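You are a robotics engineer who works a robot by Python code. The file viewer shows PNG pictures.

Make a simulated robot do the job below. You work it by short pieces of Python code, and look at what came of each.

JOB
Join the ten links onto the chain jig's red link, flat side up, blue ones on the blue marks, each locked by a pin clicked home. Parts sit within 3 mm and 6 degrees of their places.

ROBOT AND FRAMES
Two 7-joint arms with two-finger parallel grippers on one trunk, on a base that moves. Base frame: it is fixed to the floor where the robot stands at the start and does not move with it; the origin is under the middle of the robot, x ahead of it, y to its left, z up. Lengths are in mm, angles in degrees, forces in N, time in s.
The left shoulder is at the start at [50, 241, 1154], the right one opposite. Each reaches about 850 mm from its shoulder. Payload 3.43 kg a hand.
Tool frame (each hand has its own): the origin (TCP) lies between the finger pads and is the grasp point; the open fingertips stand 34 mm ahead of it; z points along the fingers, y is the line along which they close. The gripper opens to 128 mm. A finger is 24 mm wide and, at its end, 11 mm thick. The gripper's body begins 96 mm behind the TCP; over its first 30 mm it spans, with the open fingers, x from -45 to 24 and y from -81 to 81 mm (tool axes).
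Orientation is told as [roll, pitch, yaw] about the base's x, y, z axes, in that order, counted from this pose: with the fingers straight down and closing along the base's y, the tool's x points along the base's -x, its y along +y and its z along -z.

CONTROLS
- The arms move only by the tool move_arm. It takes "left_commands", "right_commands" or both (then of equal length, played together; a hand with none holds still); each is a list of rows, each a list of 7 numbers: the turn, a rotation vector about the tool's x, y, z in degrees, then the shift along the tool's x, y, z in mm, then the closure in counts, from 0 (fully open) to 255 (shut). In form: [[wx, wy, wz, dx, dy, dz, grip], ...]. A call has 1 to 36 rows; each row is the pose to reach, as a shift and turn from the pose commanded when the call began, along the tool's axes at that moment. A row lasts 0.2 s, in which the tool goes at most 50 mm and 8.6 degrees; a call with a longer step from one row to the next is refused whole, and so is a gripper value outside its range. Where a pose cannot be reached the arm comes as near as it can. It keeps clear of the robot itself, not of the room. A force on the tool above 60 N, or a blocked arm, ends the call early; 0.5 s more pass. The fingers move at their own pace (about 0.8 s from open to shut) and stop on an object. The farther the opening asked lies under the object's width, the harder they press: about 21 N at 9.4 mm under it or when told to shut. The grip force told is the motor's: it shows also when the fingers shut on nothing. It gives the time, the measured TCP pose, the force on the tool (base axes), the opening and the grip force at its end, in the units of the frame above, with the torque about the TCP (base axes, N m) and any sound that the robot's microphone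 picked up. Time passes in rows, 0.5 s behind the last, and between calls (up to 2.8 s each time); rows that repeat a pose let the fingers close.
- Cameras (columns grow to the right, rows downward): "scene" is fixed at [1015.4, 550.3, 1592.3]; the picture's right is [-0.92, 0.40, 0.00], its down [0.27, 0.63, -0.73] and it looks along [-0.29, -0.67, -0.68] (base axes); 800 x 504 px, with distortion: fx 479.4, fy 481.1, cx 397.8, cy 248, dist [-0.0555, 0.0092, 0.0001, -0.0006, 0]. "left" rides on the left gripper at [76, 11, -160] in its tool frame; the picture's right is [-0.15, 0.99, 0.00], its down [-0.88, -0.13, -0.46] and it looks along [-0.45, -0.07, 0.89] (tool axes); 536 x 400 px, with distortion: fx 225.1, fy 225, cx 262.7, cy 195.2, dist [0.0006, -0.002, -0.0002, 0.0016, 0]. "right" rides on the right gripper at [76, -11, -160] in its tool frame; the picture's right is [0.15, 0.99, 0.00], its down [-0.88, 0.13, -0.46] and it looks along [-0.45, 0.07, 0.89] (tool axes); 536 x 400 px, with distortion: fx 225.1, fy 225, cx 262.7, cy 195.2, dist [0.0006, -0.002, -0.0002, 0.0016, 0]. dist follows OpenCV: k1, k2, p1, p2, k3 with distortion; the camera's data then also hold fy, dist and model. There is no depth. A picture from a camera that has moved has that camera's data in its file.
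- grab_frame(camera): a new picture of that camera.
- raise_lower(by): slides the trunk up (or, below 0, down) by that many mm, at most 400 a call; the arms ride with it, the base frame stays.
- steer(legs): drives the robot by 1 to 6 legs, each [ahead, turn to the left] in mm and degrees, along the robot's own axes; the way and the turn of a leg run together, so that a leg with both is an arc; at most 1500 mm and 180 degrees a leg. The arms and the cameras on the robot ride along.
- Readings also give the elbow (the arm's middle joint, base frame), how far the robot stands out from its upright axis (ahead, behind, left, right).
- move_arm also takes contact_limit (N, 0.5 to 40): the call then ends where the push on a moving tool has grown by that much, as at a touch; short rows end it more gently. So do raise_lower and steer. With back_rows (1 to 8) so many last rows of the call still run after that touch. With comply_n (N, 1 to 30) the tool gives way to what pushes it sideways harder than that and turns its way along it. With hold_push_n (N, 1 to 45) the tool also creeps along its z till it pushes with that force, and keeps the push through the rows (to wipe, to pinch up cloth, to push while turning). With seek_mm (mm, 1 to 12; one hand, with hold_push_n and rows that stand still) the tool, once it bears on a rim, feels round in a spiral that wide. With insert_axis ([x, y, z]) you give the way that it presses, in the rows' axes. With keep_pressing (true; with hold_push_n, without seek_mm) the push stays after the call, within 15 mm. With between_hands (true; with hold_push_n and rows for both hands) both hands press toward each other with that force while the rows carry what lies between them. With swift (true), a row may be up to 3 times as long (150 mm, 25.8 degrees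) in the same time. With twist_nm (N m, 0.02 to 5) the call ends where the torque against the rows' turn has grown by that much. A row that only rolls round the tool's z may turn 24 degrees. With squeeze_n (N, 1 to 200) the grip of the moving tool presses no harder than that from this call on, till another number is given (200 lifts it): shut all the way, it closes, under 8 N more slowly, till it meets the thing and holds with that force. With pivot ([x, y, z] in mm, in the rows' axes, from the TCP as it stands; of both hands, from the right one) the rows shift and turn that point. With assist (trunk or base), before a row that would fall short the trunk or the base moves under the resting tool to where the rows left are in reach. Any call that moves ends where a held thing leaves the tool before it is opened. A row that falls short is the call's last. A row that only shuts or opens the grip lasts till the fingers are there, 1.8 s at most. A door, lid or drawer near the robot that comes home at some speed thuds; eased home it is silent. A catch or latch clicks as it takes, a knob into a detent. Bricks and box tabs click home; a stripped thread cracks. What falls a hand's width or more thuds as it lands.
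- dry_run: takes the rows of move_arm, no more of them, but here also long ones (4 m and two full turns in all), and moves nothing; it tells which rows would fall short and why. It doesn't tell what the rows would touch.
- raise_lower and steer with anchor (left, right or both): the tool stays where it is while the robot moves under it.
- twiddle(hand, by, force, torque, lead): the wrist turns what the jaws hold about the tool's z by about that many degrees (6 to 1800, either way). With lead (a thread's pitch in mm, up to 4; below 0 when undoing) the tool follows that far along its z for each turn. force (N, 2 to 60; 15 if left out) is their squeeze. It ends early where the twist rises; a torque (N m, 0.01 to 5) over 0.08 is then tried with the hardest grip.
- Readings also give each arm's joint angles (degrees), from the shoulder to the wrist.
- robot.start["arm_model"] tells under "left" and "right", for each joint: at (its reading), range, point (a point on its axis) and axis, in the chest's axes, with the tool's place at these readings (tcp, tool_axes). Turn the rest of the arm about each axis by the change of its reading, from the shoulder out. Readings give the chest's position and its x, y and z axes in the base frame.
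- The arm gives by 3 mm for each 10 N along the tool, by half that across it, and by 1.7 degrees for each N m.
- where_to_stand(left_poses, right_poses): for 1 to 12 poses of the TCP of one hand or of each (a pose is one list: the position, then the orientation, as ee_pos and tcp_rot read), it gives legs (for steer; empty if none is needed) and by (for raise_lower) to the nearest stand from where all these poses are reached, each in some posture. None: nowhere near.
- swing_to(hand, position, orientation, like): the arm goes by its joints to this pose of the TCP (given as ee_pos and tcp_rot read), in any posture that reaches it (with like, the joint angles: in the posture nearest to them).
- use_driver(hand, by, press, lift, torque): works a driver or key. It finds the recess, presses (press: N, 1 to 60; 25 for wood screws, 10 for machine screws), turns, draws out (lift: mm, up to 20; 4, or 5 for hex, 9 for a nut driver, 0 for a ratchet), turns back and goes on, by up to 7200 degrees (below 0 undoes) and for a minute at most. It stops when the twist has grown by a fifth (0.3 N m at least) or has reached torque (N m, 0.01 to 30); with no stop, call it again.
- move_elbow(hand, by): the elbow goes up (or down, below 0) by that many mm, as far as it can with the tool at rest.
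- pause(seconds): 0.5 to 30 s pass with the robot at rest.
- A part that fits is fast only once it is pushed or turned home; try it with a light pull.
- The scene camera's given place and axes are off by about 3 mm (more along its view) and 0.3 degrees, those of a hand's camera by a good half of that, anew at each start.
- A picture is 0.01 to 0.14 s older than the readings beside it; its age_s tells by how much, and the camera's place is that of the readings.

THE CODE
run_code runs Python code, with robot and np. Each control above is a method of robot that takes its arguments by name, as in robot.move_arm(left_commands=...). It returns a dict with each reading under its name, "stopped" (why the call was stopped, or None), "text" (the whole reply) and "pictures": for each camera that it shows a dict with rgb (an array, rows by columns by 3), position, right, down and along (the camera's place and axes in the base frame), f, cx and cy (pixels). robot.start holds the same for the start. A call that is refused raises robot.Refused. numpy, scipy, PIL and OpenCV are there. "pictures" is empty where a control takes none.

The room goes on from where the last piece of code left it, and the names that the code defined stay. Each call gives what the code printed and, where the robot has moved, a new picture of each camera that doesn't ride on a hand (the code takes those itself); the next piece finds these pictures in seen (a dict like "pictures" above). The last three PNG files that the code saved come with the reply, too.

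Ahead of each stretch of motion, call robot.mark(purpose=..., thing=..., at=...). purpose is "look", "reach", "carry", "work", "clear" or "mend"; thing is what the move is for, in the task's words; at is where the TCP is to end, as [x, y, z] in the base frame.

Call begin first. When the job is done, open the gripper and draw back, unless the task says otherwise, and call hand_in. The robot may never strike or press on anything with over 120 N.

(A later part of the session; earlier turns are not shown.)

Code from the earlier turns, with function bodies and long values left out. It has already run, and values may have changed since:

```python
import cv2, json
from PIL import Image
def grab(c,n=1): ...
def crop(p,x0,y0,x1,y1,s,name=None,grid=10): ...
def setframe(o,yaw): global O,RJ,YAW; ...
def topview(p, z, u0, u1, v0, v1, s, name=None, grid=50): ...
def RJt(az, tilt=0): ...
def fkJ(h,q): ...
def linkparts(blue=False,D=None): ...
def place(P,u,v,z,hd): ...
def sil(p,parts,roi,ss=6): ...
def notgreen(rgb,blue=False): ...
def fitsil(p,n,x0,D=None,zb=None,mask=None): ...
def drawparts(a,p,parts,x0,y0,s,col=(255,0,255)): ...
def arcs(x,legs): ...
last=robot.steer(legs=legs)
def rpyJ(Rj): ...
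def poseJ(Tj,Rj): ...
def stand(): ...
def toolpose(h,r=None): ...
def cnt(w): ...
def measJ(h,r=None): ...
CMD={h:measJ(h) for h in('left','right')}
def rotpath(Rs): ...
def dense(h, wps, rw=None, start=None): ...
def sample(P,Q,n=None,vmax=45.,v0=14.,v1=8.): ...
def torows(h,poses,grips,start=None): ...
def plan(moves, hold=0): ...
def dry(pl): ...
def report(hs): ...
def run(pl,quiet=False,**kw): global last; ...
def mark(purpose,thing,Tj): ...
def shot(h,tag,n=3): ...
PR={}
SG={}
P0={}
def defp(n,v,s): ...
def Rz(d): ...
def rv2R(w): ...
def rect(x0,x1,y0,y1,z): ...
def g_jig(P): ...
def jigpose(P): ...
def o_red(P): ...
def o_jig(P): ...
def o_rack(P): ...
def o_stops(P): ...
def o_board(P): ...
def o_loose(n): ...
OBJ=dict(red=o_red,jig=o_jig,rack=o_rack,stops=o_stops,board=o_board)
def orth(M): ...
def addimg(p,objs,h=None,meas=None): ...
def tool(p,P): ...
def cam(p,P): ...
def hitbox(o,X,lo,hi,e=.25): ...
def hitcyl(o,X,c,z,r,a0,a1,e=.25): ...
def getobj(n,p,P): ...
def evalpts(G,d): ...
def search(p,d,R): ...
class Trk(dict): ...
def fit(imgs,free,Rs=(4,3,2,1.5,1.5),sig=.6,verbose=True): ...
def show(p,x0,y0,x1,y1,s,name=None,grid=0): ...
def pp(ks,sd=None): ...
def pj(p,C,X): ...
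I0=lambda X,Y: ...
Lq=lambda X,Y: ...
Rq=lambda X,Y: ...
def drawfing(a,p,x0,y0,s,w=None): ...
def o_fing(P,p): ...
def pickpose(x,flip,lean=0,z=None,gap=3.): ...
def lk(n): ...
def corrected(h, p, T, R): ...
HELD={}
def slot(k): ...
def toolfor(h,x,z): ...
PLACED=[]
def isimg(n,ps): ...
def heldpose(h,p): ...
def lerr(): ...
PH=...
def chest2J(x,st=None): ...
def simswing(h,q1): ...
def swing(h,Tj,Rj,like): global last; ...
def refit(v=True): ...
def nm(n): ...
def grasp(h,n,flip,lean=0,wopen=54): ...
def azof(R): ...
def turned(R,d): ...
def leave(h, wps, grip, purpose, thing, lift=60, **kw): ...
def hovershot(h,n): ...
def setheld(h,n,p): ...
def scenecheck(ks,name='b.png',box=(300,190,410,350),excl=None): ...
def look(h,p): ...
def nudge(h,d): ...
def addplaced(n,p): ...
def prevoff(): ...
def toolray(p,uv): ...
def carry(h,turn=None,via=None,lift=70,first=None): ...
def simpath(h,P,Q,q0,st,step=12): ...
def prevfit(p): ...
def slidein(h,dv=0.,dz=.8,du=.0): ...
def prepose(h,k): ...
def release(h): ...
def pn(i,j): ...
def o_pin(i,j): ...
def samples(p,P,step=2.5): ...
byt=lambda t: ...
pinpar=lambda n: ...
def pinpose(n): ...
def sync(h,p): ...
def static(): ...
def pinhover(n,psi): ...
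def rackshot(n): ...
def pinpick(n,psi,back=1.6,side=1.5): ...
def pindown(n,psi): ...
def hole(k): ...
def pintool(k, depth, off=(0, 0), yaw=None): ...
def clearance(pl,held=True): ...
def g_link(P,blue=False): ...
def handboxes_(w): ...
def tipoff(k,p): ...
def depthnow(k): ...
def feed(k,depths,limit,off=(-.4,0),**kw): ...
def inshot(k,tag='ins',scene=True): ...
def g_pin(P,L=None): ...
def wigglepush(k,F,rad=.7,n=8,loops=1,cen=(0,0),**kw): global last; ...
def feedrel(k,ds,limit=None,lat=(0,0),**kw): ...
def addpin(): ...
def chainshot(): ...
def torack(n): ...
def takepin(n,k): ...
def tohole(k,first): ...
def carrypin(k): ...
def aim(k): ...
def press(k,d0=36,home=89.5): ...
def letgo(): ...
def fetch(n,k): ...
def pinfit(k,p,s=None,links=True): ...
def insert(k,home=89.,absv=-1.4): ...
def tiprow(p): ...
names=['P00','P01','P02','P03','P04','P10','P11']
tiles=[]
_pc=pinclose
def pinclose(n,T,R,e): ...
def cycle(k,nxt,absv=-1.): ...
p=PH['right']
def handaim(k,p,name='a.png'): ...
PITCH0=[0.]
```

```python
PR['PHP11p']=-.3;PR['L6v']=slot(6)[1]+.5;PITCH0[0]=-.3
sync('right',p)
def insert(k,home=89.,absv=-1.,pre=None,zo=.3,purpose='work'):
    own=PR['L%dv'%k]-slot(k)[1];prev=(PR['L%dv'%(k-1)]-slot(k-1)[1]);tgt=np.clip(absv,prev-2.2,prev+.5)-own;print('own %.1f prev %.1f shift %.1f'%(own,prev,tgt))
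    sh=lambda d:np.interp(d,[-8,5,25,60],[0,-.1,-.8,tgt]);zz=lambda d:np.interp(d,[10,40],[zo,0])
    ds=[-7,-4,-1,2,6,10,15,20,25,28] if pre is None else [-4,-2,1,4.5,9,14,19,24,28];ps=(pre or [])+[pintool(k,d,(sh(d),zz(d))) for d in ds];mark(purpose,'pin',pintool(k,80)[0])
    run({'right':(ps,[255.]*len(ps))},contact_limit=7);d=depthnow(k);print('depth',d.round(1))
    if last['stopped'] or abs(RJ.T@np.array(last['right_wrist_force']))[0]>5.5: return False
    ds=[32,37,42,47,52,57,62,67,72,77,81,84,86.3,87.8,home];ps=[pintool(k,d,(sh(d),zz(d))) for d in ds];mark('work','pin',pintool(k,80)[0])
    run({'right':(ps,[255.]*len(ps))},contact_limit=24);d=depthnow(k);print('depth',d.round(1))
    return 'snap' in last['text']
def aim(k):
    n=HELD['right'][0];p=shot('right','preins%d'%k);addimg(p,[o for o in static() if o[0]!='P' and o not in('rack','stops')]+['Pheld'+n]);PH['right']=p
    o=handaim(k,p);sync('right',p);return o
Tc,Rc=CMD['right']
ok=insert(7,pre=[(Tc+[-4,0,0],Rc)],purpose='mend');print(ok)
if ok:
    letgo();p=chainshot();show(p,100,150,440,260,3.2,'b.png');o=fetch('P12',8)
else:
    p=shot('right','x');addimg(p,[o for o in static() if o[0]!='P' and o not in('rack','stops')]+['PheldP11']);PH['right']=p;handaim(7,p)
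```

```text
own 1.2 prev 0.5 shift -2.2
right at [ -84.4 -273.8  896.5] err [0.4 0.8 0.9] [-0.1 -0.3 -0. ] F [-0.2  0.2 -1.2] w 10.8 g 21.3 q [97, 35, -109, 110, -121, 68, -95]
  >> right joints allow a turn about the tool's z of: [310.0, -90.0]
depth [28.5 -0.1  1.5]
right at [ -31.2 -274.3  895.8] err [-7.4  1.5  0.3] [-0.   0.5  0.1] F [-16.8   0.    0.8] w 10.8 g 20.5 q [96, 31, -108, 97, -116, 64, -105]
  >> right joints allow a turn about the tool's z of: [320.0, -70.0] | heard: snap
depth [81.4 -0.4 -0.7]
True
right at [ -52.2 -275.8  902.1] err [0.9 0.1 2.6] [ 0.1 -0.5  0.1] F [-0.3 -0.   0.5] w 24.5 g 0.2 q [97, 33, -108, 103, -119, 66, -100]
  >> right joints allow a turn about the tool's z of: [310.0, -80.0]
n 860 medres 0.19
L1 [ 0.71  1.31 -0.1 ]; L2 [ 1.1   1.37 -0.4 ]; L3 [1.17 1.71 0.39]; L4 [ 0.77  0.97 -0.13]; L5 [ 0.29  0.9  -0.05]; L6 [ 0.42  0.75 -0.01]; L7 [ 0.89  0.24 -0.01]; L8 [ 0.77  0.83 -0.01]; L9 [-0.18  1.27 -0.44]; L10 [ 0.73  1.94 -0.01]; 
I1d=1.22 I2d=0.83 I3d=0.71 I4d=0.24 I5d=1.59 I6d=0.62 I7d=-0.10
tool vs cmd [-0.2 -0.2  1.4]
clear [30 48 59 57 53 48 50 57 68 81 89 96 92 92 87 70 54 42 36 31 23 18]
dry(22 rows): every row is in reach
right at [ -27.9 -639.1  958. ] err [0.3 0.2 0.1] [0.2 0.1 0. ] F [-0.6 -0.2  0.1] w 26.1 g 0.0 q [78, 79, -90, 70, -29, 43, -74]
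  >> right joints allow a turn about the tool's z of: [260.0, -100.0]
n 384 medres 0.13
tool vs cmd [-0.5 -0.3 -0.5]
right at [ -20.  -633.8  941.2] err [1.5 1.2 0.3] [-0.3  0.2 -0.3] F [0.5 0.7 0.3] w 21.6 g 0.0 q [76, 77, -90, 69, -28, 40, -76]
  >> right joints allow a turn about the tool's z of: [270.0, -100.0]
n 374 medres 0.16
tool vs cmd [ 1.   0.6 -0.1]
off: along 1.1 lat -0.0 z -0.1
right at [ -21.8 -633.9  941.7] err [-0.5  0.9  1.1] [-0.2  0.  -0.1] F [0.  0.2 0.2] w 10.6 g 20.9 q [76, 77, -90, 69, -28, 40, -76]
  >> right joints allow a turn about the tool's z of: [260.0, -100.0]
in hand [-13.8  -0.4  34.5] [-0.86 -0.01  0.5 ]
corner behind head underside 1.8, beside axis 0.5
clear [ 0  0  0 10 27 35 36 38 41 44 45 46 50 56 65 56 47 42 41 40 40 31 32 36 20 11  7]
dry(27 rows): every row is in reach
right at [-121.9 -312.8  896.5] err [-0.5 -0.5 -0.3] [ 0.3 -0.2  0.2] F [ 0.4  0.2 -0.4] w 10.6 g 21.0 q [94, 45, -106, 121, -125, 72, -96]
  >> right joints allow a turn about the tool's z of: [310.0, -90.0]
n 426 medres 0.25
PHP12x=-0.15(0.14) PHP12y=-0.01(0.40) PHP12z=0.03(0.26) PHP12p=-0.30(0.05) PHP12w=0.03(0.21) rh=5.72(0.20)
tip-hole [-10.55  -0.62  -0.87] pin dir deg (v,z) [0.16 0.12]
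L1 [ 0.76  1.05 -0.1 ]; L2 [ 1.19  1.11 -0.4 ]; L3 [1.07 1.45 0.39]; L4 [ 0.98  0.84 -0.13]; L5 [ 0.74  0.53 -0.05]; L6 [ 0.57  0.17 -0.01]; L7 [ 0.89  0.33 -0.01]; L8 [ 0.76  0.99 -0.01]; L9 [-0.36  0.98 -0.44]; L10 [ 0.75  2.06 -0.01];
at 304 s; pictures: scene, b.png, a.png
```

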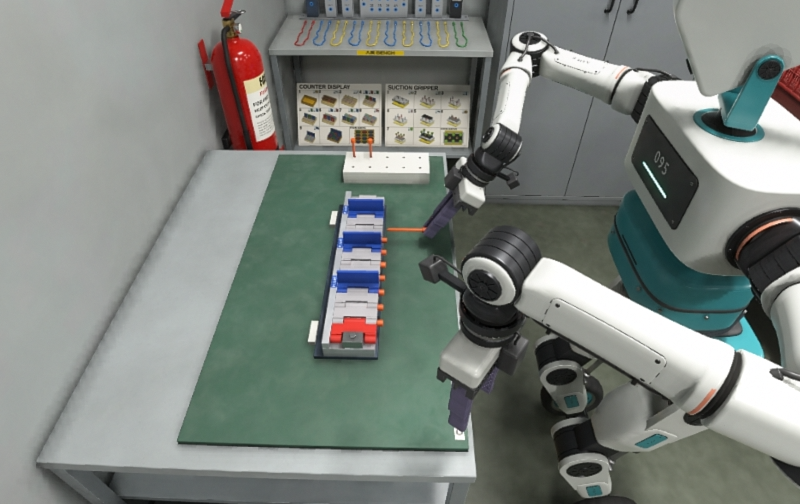

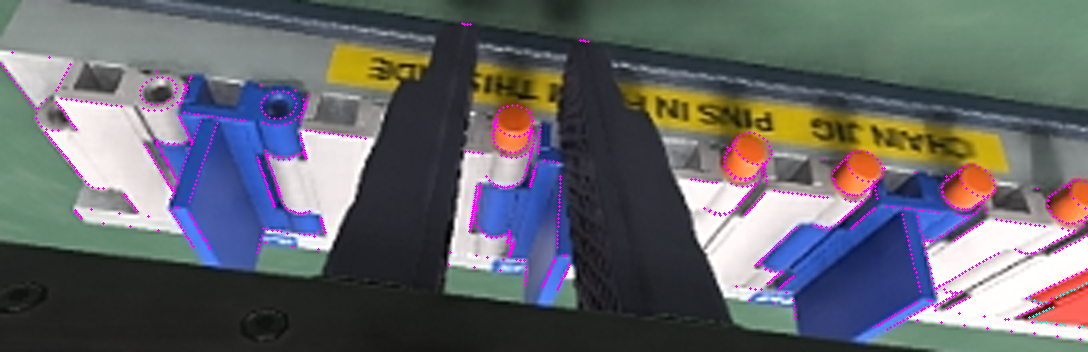

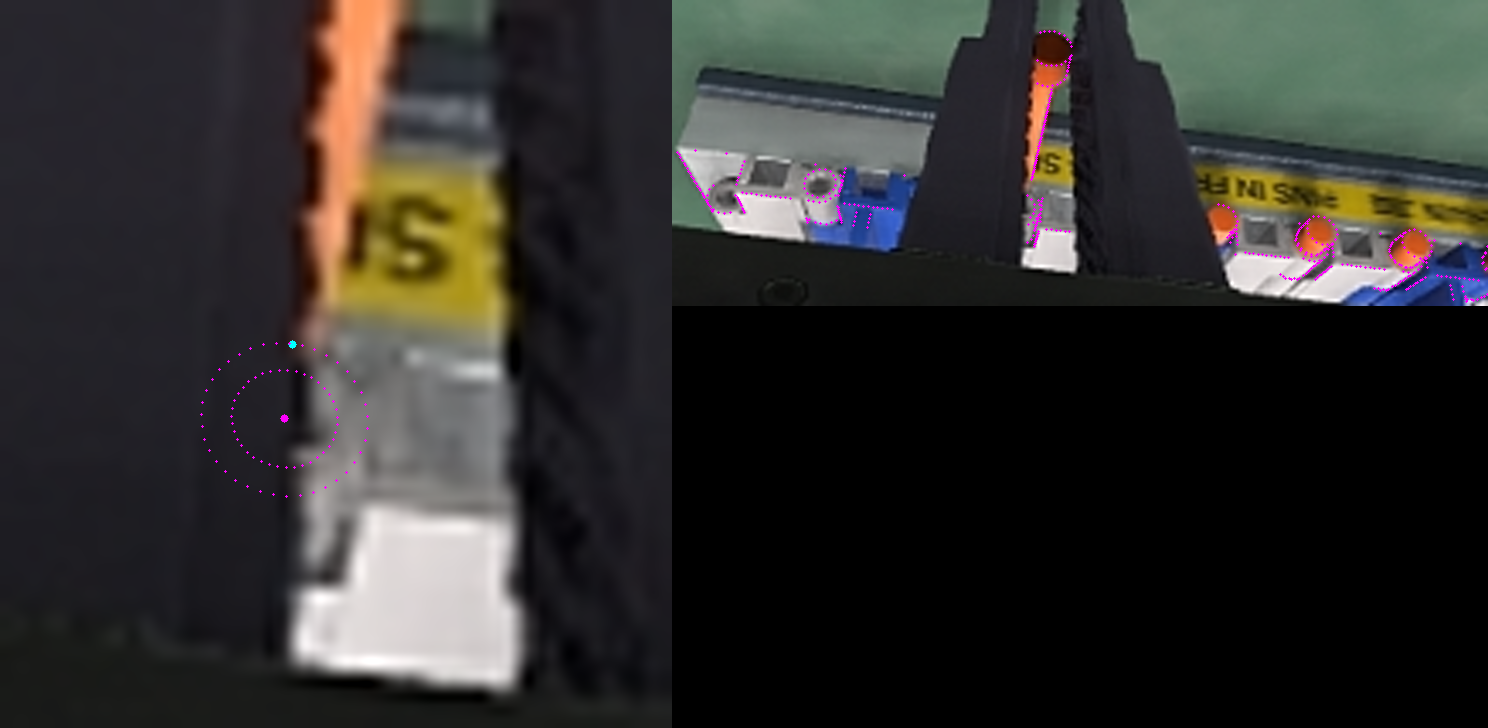

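```python
o=cycle(8,'P13',absv=-.7)
```

```text
own 1.0 prev 0.3 shift -1.7
right at [ -82.1 -311.6  897.9] err [2.4 1.1 1. ] [-0.3 -0.1  0.1] F [0.5 0.1 0.2] w 10.6 g 21.0 q [96, 42, -107, 112, -121, 68, -101]
  >> right joints allow a turn about the tool's z of: [320.0, -90.0]
depth [30.4  0.3  1.4]
right at [ -29.8 -311.5  897.5] err [-6.4  2.   0.7] [-0.4  1.   0.1] F [-16.9  -0.    0.8] w 10.7 g 20.6 q [95, 36, -105, 98, -115, 65, -111]
  >> right joints allow a turn about the tool's z of: [320.0, -70.0] | heard: snap
depth [82.2  0.4 -1.1]
right at [ -51.2 -315.2  903.5] err [ 1.1 -1.7  2.7] [-0.3  0.1  0.2] F [ 0.3 -0.3 -0.5] w 24.9 g 0.0 q [96, 40, -105, 104, -118, 67, -107]
  >> right joints allow a turn about the tool's z of: [320.0, -70.0]
n 823 medres 0.21
L1 [ 0.75  0.96 -0.1 ]; L2 [ 1.09  1.15 -0.4 ]; L3 [1.13 1.55 0.39]; L4 [ 1.07  1.13 -0.13]; L5 [ 0.88  0.57 -0.05]; L6 [ 0.57  0.27 -0.01]; L7 [ 0.97 -0.38 -0.01]; L8 [ 0.5  -0.06 -0.01]; L9 [-0.05 -0.14 -0.44]; L10 [ 0.47  0.91 -0.01]; 
I1d=1.43 I2d=0.64 I3d=0.74 I4d=-0.02 I5d=0.27 I6d=-0.53 I7d=-0.10 I8d=0.34
tool vs cmd [ 0.2 -0.4  2.1]
clear [32 49 54 47 43 44 49 57 66 74 78 85 92 92 93 88 69 53 42 36 32 23 17]
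dry(23 rows): every row is in reach
right at [  16.1 -633.9  954.4] err [ 0.3  1.5 -3.5] [ 0.1  0.2 -0.1] F [-0.6 -0.3  0.7] w 25.9 g 0.1 q [81, 74, -92, 69, -36, 34, -64]
  >> right joints allow a turn about the tool's z of: [260.0, -110.0]
n 300 medres 0.18
tool vs cmd [-0.8  0.3 -3. ]
right at [  24.  -630.6  941.1] err [1.  1.3 0.2] [ 0.1  0.2 -0.3] F [-0.4 -0.1 -0.2] w 21.6 g 0.1 q [78, 71, -92, 66, -34, 33, -66]
  >> right joints allow a turn about the tool's z of: [270.0, -110.0]
n 283 medres 0.14
tool vs cmd [0.2 0.7 0.1]
off: along 0.5 lat 0.5 z 0.1
right at [  24.4 -631.4  941.2] err [1.4 0.4 0.6] [-0.2 -0.4  0.1] F [1.  0.7 0.1] w 10.7 g 21.0 q [78, 71, -91, 66, -33, 34, -68]
  >> right joints allow a turn about the tool's z of: [270.0, -110.0]
in hand [-14.8  -0.3  33. ] [-0.87 -0.02  0.49]
corner behind head underside 2.0, beside axis 2.2
clear [ 0  0  0 10 27 35 36 39 41 45 46 45 47 50 55 62 56 48 41 39 39 39 39 32 20 12  8]
dry(27 rows): every row is in reach
right at [-121.8 -351.3  894.7] err [ 0.1 -0.3 -0.7] [-0.2  0.2 -0.4] F [0.1 0.9 0.2] w 10.7 g 21.1 q [94, 52, -106, 121, -123, 70, -102]
  >> right joints allow a turn about the tool's z of: [320.0, -80.0]
n 368 medres 0.20
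PHP13x=-0.02(0.14) PHP13y=0.07(0.40) PHP13z=-0.03(0.26) PHP13p=-0.30(0.05) PHP13w=-0.01(0.20) rh=5.69(0.20)
tip-hole [-9.44  0.04 -1.25] pin dir deg (v,z) [-0.22 -0.22]
L1 [ 0.75  1.   -0.1 ]; L2 [ 1.2   1.17 -0.4 ]; L3 [1.01 1.41 0.39]; L4 [ 1.17  0.89 -0.13]; L5 [ 1.    0.4  -0.05]; L6 [ 0.62  0.07 -0.01]; L7 [ 1.15 -0.62 -0.01]; L8 [ 0.56 -0.23 -0.01]; L9 [-0.08 -0.53 -0.44]; L10 [ 0.48  0.48 -0.01];
at 325 s; pictures: scene, b.png, a.png
```

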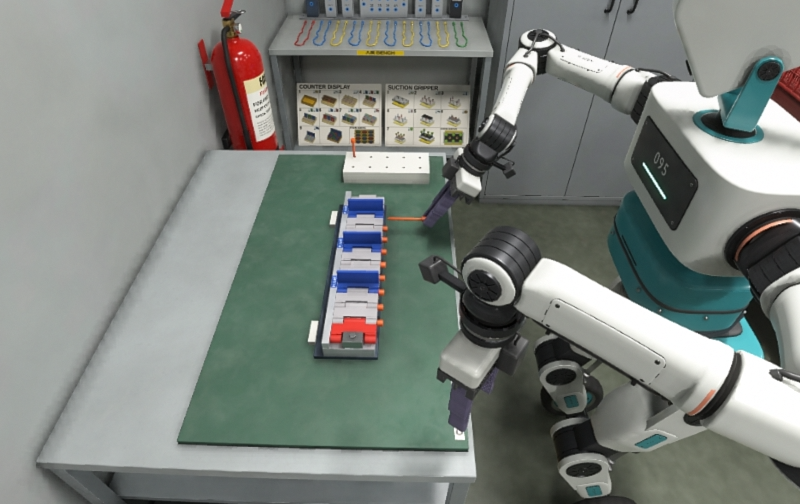

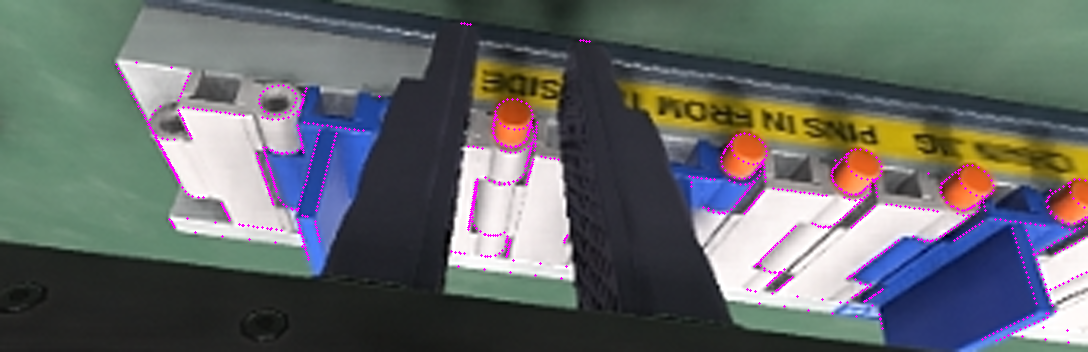

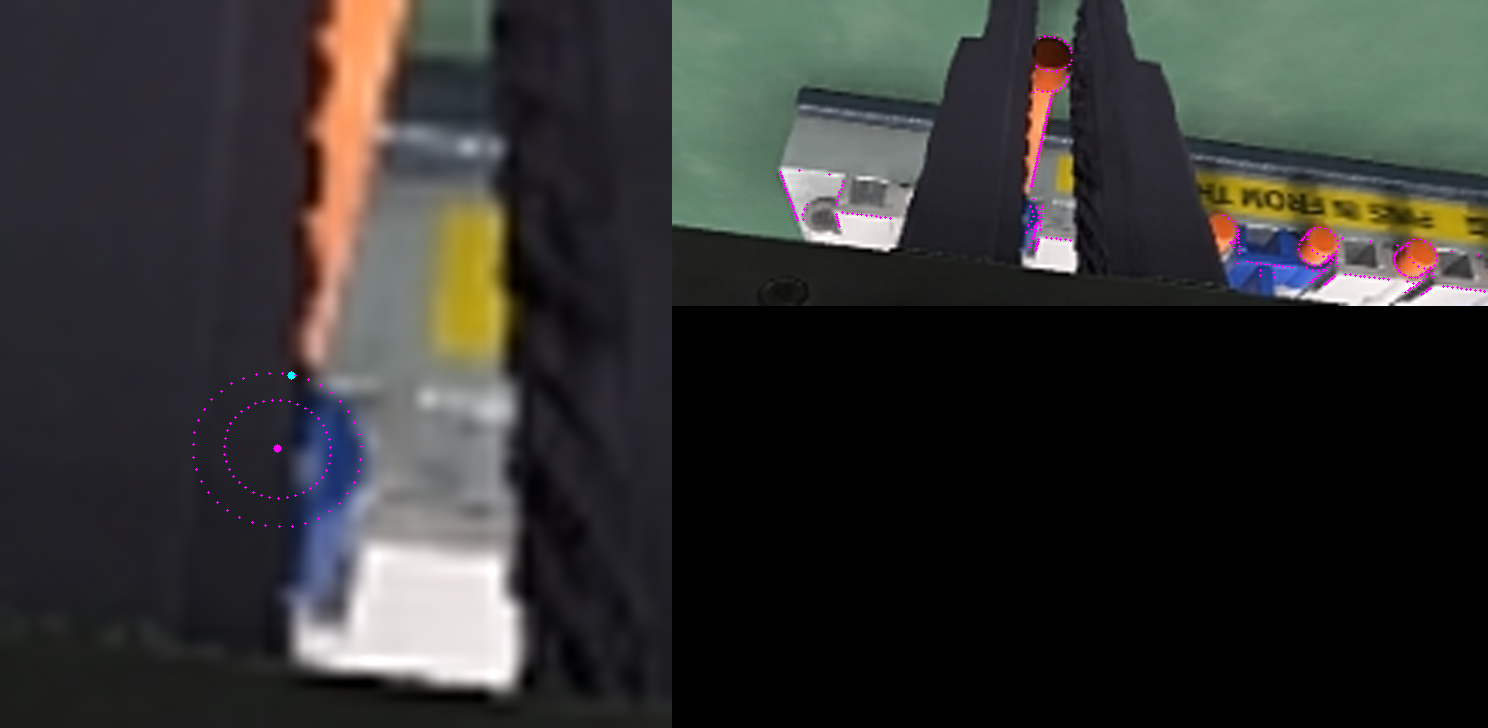

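```python
PR['L9v']=slot(9)[1]+0.
def cycle(k,nxt,absv=-1.,zo=.3):
    if not insert(k,absv=absv,zo=zo):
        p=shot('right','x');addimg(p,[o for o in static() if o[0]!='P' and o not in('rack','stops')]+['Pheld'+HELD['right'][0]]);PH['right']=p;handaim(k,p);return False
    letgo();p=chainshot();show(p,100,150,440,260,3.2,'b.png')
    return fetch(nxt,k+1) if nxt else True
o=cycle(9,'P14',absv=-.6,zo=.6)
```

```text
own 0.0 prev -0.2 shift -0.6
right at [ -83.3 -350.8  896.1] err [1.7 0.8 0.5] [0.2 0.2 0.2] F [ 0.1 -0.7  0.5] w 10.7 g 20.9 q [94, 49, -104, 113, -120, 67, -108]
  >> right joints allow a turn about the tool's z of: [330.0, -70.0]
depth [29.6  0.6  0.5]
right at [ -29.6 -349.9  895.7] err [-5.5  1.5  0.4] [0.2 1.4 0.2] F [-14.8  -0.8   1.6] w 10.7 g 21.0 q [93, 42, -103, 98, -114, 64, -117]
  >> right joints allow a turn about the tool's z of: [330.0, -60.0] | heard: snap
depth [82.9  1.5 -2.2]
right at [ -49.4 -350.7  901.4] err [2.6 0.7 2.1] [ 0.2 -0.1  0.1] F [-0.6 -0.3  0.8] w 24.7 g 0.1 q [93, 46, -103, 105, -118, 66, -113]
  >> right joints allow a turn about the tool's z of: [330.0, -60.0]
n 758 medres 0.18
L1 [ 0.71  0.67 -0.1 ]; L2 [ 1.16  0.95 -0.4 ]; L3 [1.24 1.21 0.39]; L4 [ 1.2   0.74 -0.13]; L5 [ 0.97  0.22 -0.05]; L6 [ 0.97 -0.33 -0.01]; L7 [ 0.96  0.36 -0.01]; L8 [ 0.69  0.31 -0.01]; L9 [ 0.48 -0.02 -0.44]; L10 [ 0.55  0.5  -0.01]; 
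I1d=0.47 I2d=0.65 I3d=0.89 I4d=0.40 I5d=0.12 I6d=0.44 I7d=-0.19 I8d=0.34 I9d=0.21
tool vs cmd [0.8 0.3 0.9]
clear [30 45 43 40 41 48 53 61 65 69 74 78 85 91 93 93 79 60 45 37 32 24 19]
dry(23 rows): every row is in reach
right at [  62.1 -630.7  958.3] err [1.4 2.  0.4] [ 0.1  0.1 -0.1] F [ 0.5  0.3 -0.1] w 26.5 g 0.1 q [76, 66, -85, 62, -48, 30, -52]
  >> right joints allow a turn about the tool's z of: [260.0, -130.0]
n 234 medres 0.12
tool vs cmd [ 0.   0.6 -0.5]
right at [  69.2 -630.3  940.8] err [ 1.1 -0.4 -0.1] [ 0.1  0.1 -0.1] F [ 0.4 -0.1 -0.1] w 22.8 g 0.1 q [74, 64, -84, 59, -46, 30, -55]
  >> right joints allow a turn about the tool's z of: [260.0, -120.0]
n 220 medres 0.13
tool vs cmd [-0.3 -0.5  0.3]
off: along -0.4 lat -0.3 z 0.3
right at [  69.3 -630.3  940.6] err [ 1.2 -0.2 -0.1] [-0.2  0.  -0.1] F [ 0.1  0.7 -1.1] w 10.7 g 21.3 q [74, 64, -84, 59, -46, 30, -55]
  >> right joints allow a turn about the tool's z of: [260.0, -120.0]
in hand [-14.   -0.5  33.5] [-0.87  0.01  0.48]
corner behind head underside 1.5, beside axis 1.4
clear [ 0  0  0 10 27 35 37 39 42 45 47 45 44 44 45 48 51 57 63 54 46 40 39 40 36 20 11  7]
dry(28 rows): every row is in reach
right at [-119.8 -388.8  895.1] err [ 1.   0.  -1.3] [-0.4 -0.2  0.1] F [0.3 0.3 0.3] w 10.7 g 20.9 q [92, 58, -103, 121, -123, 68, -110]
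  >> right joints allow a turn about the tool's z of: [330.0, -70.0]
n 364 medres 0.24
PHP14x=0.03(0.14) PHP14y=0.07(0.40) PHP14z=-0.04(0.26) PHP14p=-0.30(0.05) PHP14w=-0.08(0.20) rh=5.97(0.17)
tip-hole [-8.8  -0.21 -2.41] pin dir deg (v,z) [ 0.19 -0.02]
L1 [ 0.59  0.83 -0.1 ]; L2 [ 1.26  0.79 -0.4 ]; L3 [1.2  1.06 0.39]; L4 [ 1.23  0.81 -0.13]; L5 [ 1.19  0.21 -0.05]; L6 [ 0.83 -0.34 -0.01]; L7 [ 1.1   0.44 -0.01]; L8 [ 0.88  0.21 -0.01]; L9 [ 0.39 -0.38 -0.44]; L10 [ 0.61  1.13 -0.01];
at 345 s; pictures: scene, b.png, a.png
```

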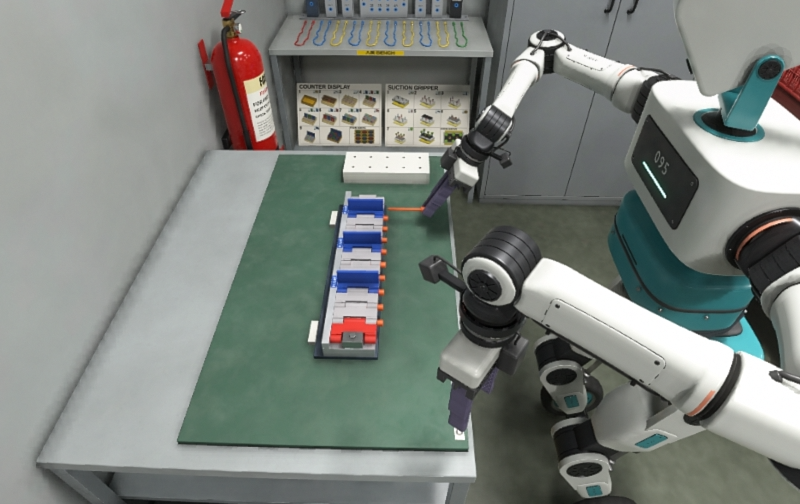

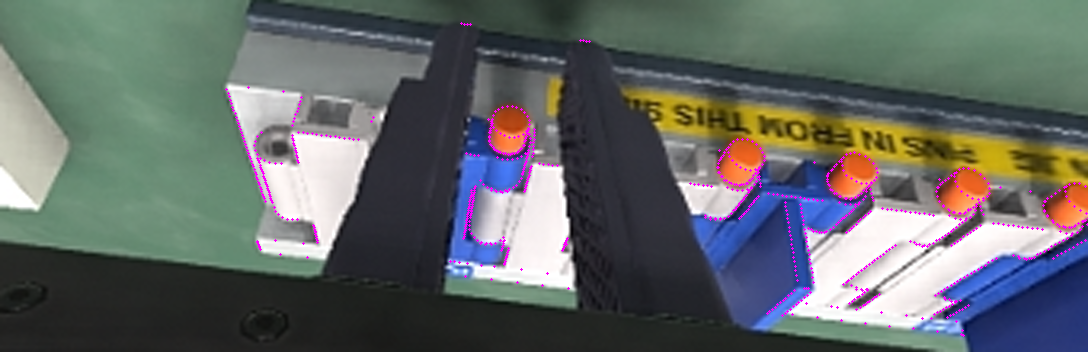

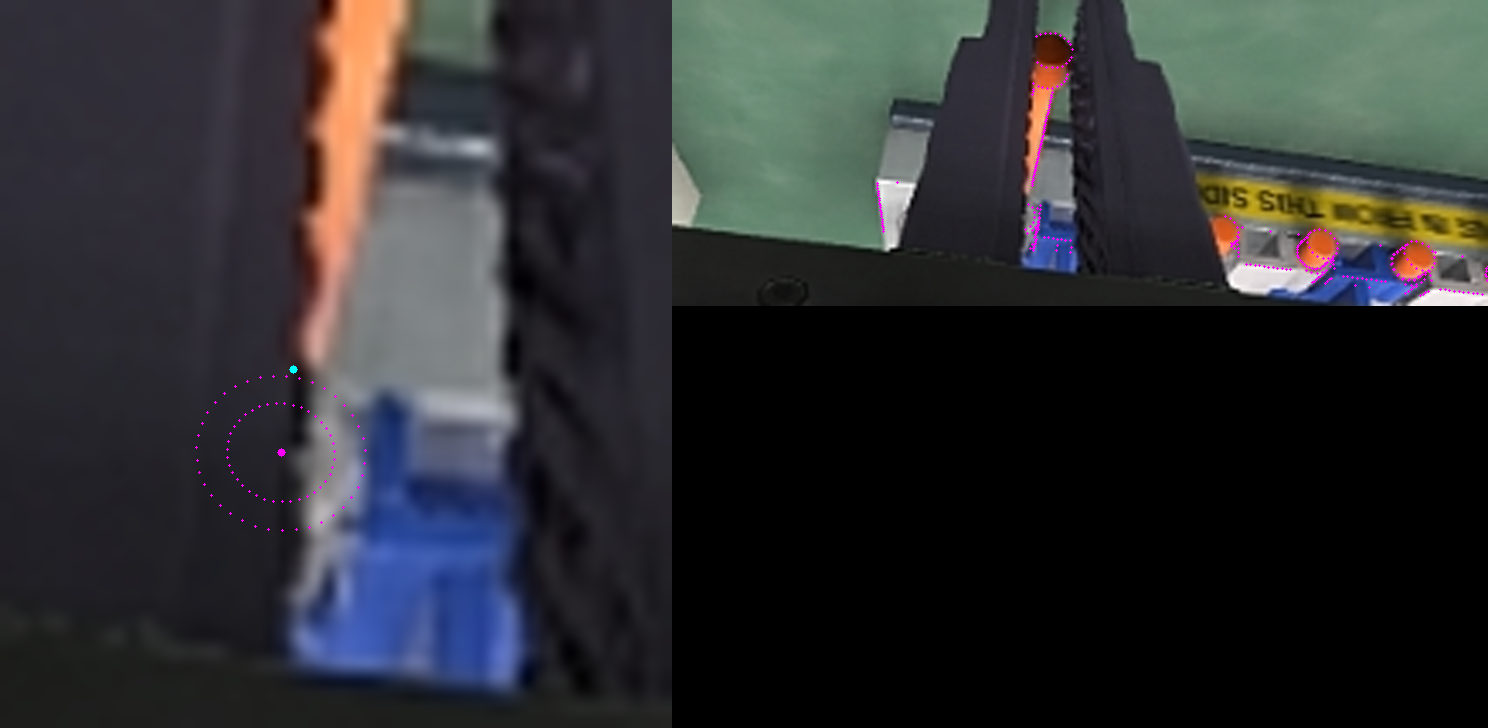

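```python
PR['L10v']=slot(10)[1]+.6;PR['L9v']=slot(9)[1]+0.
o=cycle(10,None,absv=-.6,zo=.3)
s=grab('scene',8);crop(s,305,180,425,365,6.5,'a.png',0);
```

```text
own 0.6 prev 0.0 shift -1.2
right at [ -83.1 -389.9  897.7] err [ 0.8 -0.4  1.3] [0.2 0.1 0.2] F [-0.5 -0.4 -0.5] w 10.6 g 21.4 q [91, 55, -102, 112, -120, 66, -115]
  >> right joints allow a turn about the tool's z of: [330.0, -60.0]
depth [28.7 -0.8  1.1]
right at [ -31.2 -388.7  897.3] err [-8.4  1.1  1. ] [-0.   0.9  0.2] F [-19.9  -0.7   4.2] w 10.7 g 20.9 q [93, 48, -102, 98, -113, 63, -122]
  >> right joints allow a turn about the tool's z of: [330.0, -50.0] | heard: snap
depth [80.2  0.4 -0.8]
right at [ -52.  -387.6  900.4] err [1.4 2.2 0.1] [ 0.1 -0.2  0.1] F [ 0.2 -0.8  0.7] w 24.6 g 0.0 q [93, 52, -102, 106, -116, 64, -118]
  >> right joints allow a turn about the tool's z of: [330.0, -60.0]
n 707 medres 0.21
L1 [ 0.48  0.53 -0.1 ]; L2 [ 1.51  0.74 -0.4 ]; L3 [1.51 0.94 0.39]; L4 [ 1.44  0.67 -0.13]; L5 [ 1.37  0.17 -0.05]; L6 [ 1.33 -0.25 -0.01]; L7 [ 1.13  0.53 -0.01]; L8 [ 0.99  0.12 -0.01]; L9 [ 0.77 -0.89 -0.44]; L10 [ 0.52 -0.21 -0.01]; 
I1d=0.47 I2d=-0.18 I3d=0.78 I4d=0.37 I5d=0.04 I6d=0.66 I7d=-0.11 I8d=0.12 I9d=0.21 I10d=0.24
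tool vs cmd [ 0.   0.9 -0.3]
at 353 s; pictures: scene, b.png, a.png
```

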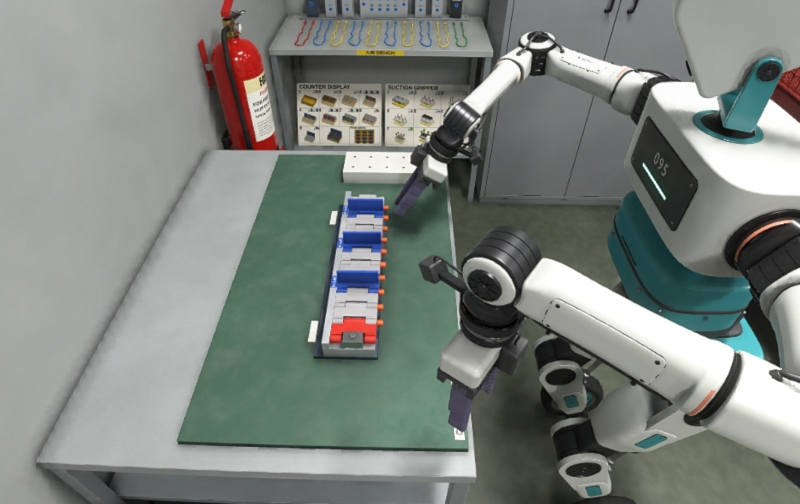

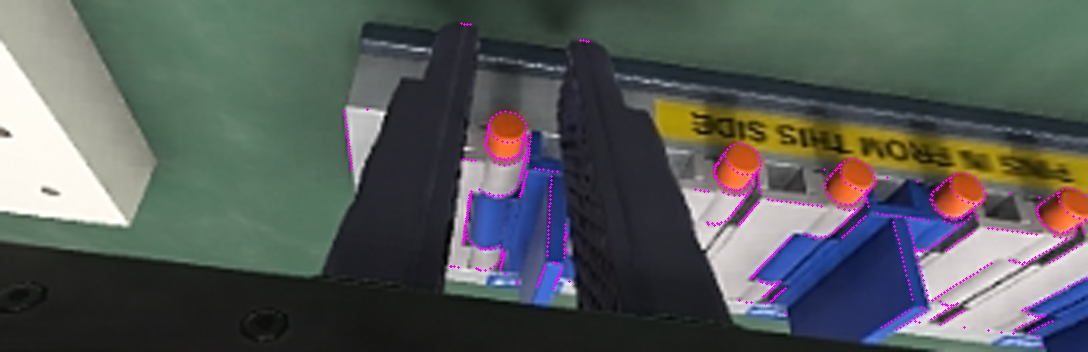

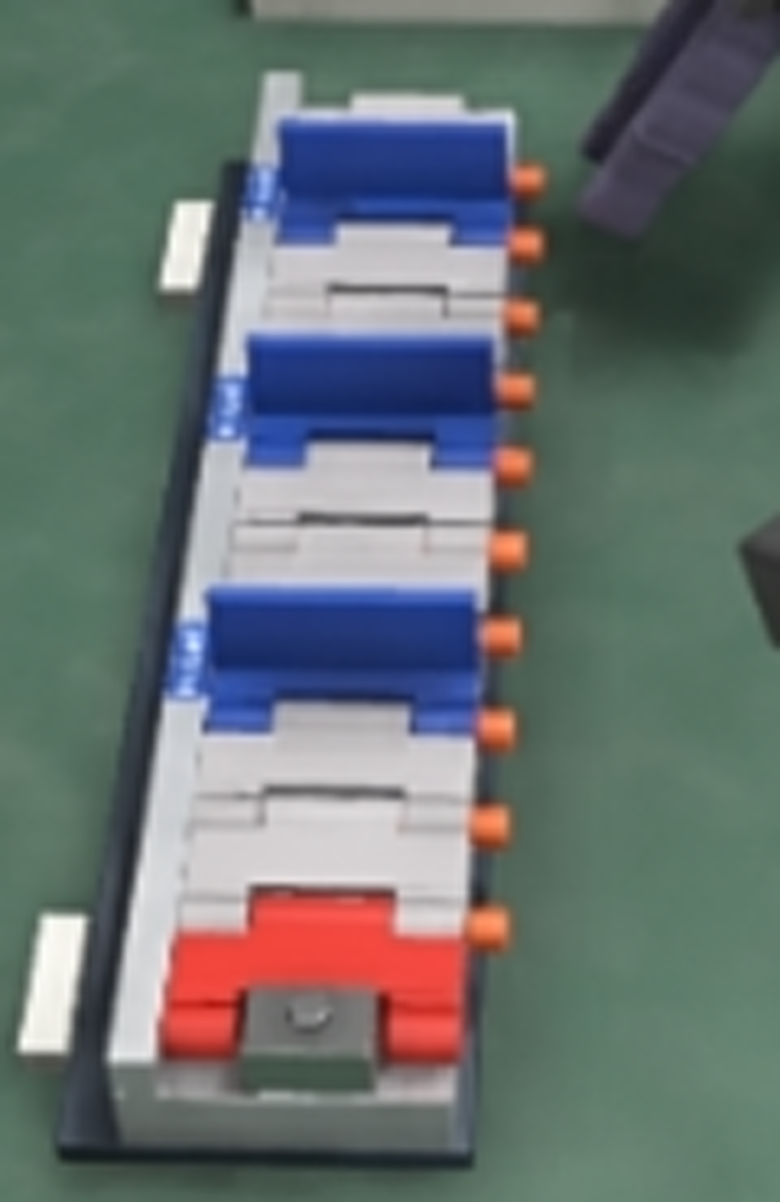

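```python
T=np.array([-130,-370,1020.])
pl=plan({'right':dict(wps=[(T,RJt(180,-24))],grip=0.,gfrom=.3,v0=10)})
if 'every row' in dry(pl):
    mark('clear','chain',T);run(pl)
p=shot('right','final',6);objs=[o for o in static() if o[0]!='P'];addimg(p,objs)
s=grab('scene',8);addimg(s,objs,'scene')
fr={'L%d%s'%(j,c) for j in range(1,11) for c in 'uvh'}|{'I%dd'%j for j in range(1,11)}|{'ju','jv','jy'}
for j in range(1,11):
    for c,v,sg in zip('uvh',slot(j),(3,3,2)): P0['L%d%s'%(j,c)]=v;SG['L%d%s'%(j,c)]=sg
j0=[PR[k] for k in('ju','jv','jy')]
sd=fit([p,s],lambda q:isimg(q,[p]) or q in fr,Rs=(2.5,2,1.5,1.5));print('jig moved',np.array([PR[k] for k in('ju','jv','jy')])-j0);lerr();pp(['I%dd'%j for j in range(1,11)]);print(PLACED)
print('blue vs marks',[round(PR['L%dv'%k]-(PR['jv']+PR['mv']-3*PR['p']*i),2) for i,k in enumerate((3,6,9))])
a=crop(p,130,130,536,260,3.4,None,0);b=show(p,130,130,536,260,3.4);Image.fromarray(np.vstack([a,b])).save('a.png')
topview(s,881,-40,130,-470,30,2.8,'b.png',0);
```

```text
dry(6 rows): every row is in reach
right at [-128.7 -370.4 1020.4] err [ 1.3 -0.4  0.4] [0.1 0.2 0.1] F [ 0.  -0.3  0.3] w 128.1 g 0.2 q [108, 55, -95, 117, -98, 83, -117]
  >> right joints allow a turn about the tool's z of: [290.0, -50.0]
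n 1885 medres 0.22
jig moved [ 0.57 -0.01 -0.02]
L1 [ 0.4   0.88 -0.06]; L2 [ 0.74  0.9  -0.54]; L3 [0.9  1.24 0.1 ]; L4 [ 0.61  0.6  -1.57]; L5 [ 0.54 -0.11  0.36]; L6 [0.93 0.21 0.61]; L7 [ 0.07  0.28 -0.14]; L8 [ 0.35 -0.09 -0.1 ]; L9 [ 0.56 -0.54  0.31]; L10 [ 0.34 -0.67 -0.7 ]; 
I1d=1.44 I2d=0.60 I3d=1.24 I4d=1.95 I5d=0.87 I6d=1.20 I7d=-0.17 I8d=1.32 I9d=0.85 I10d=0.69
['G1', 'G4', 'B1', 'G5', 'G6', 'B3', 'G7', 'G3', 'B2', 'G2']
blue vs marks [np.float64(1.27), np.float64(0.23), np.float64(-0.52)]
at 354 s; pictures: scene, a.png, b.png
```

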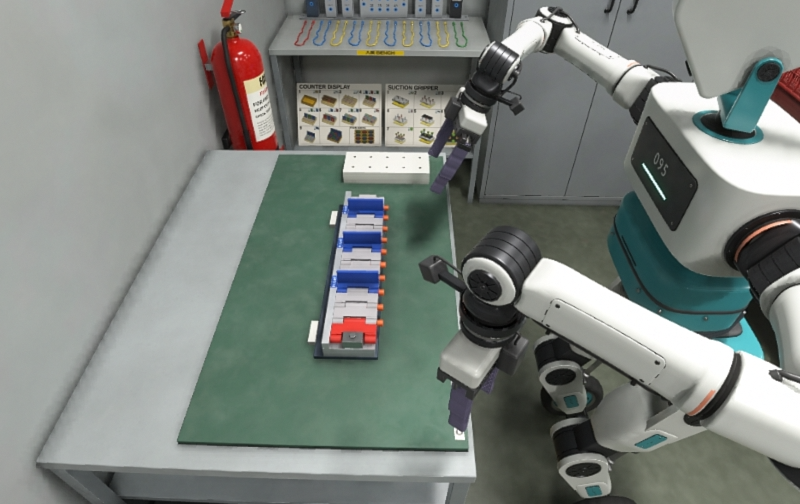

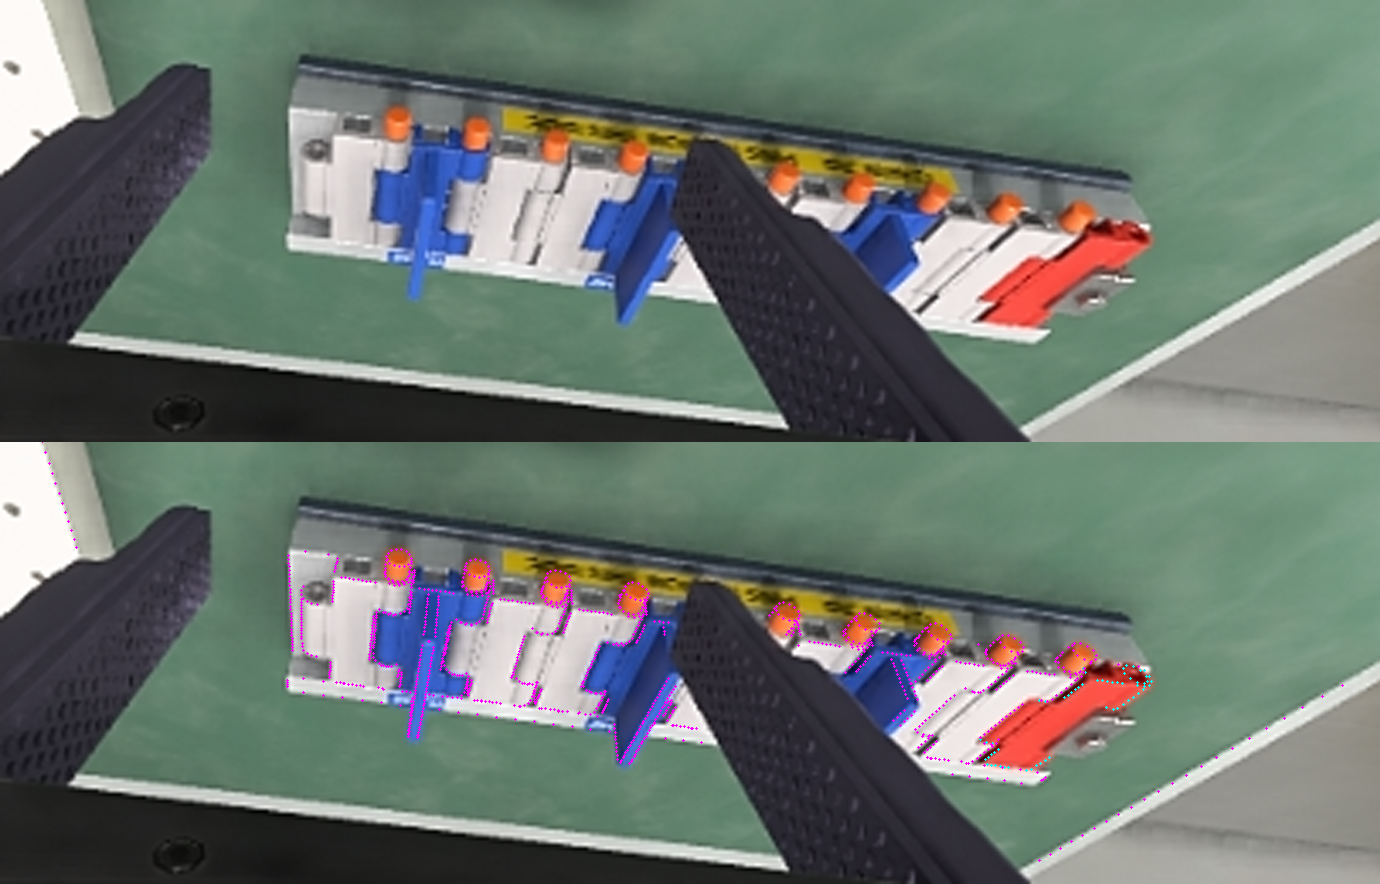

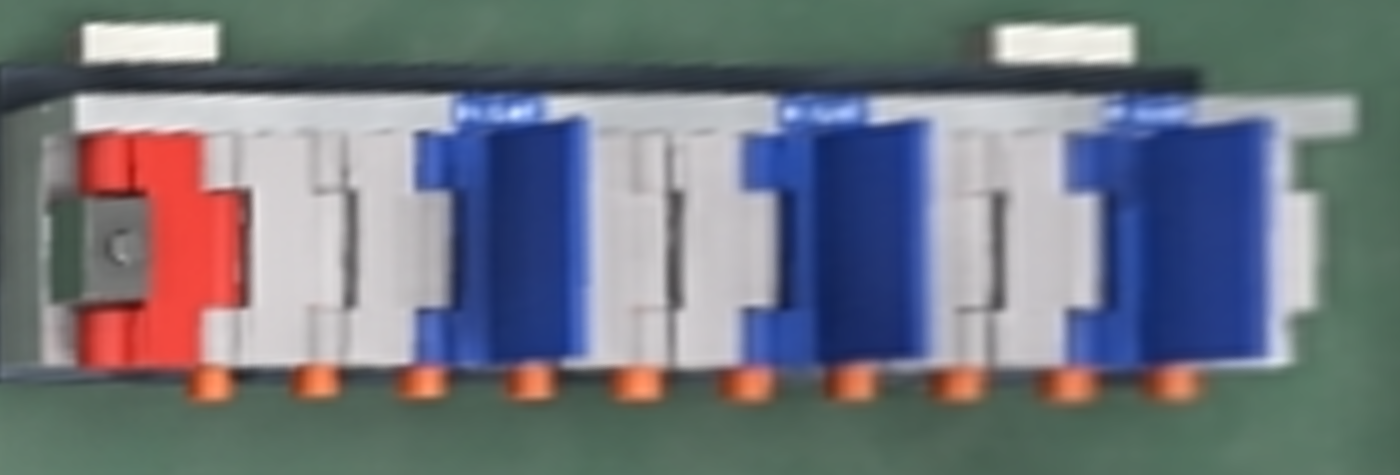

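Request:
hand_in()

```text
Handed in.
```

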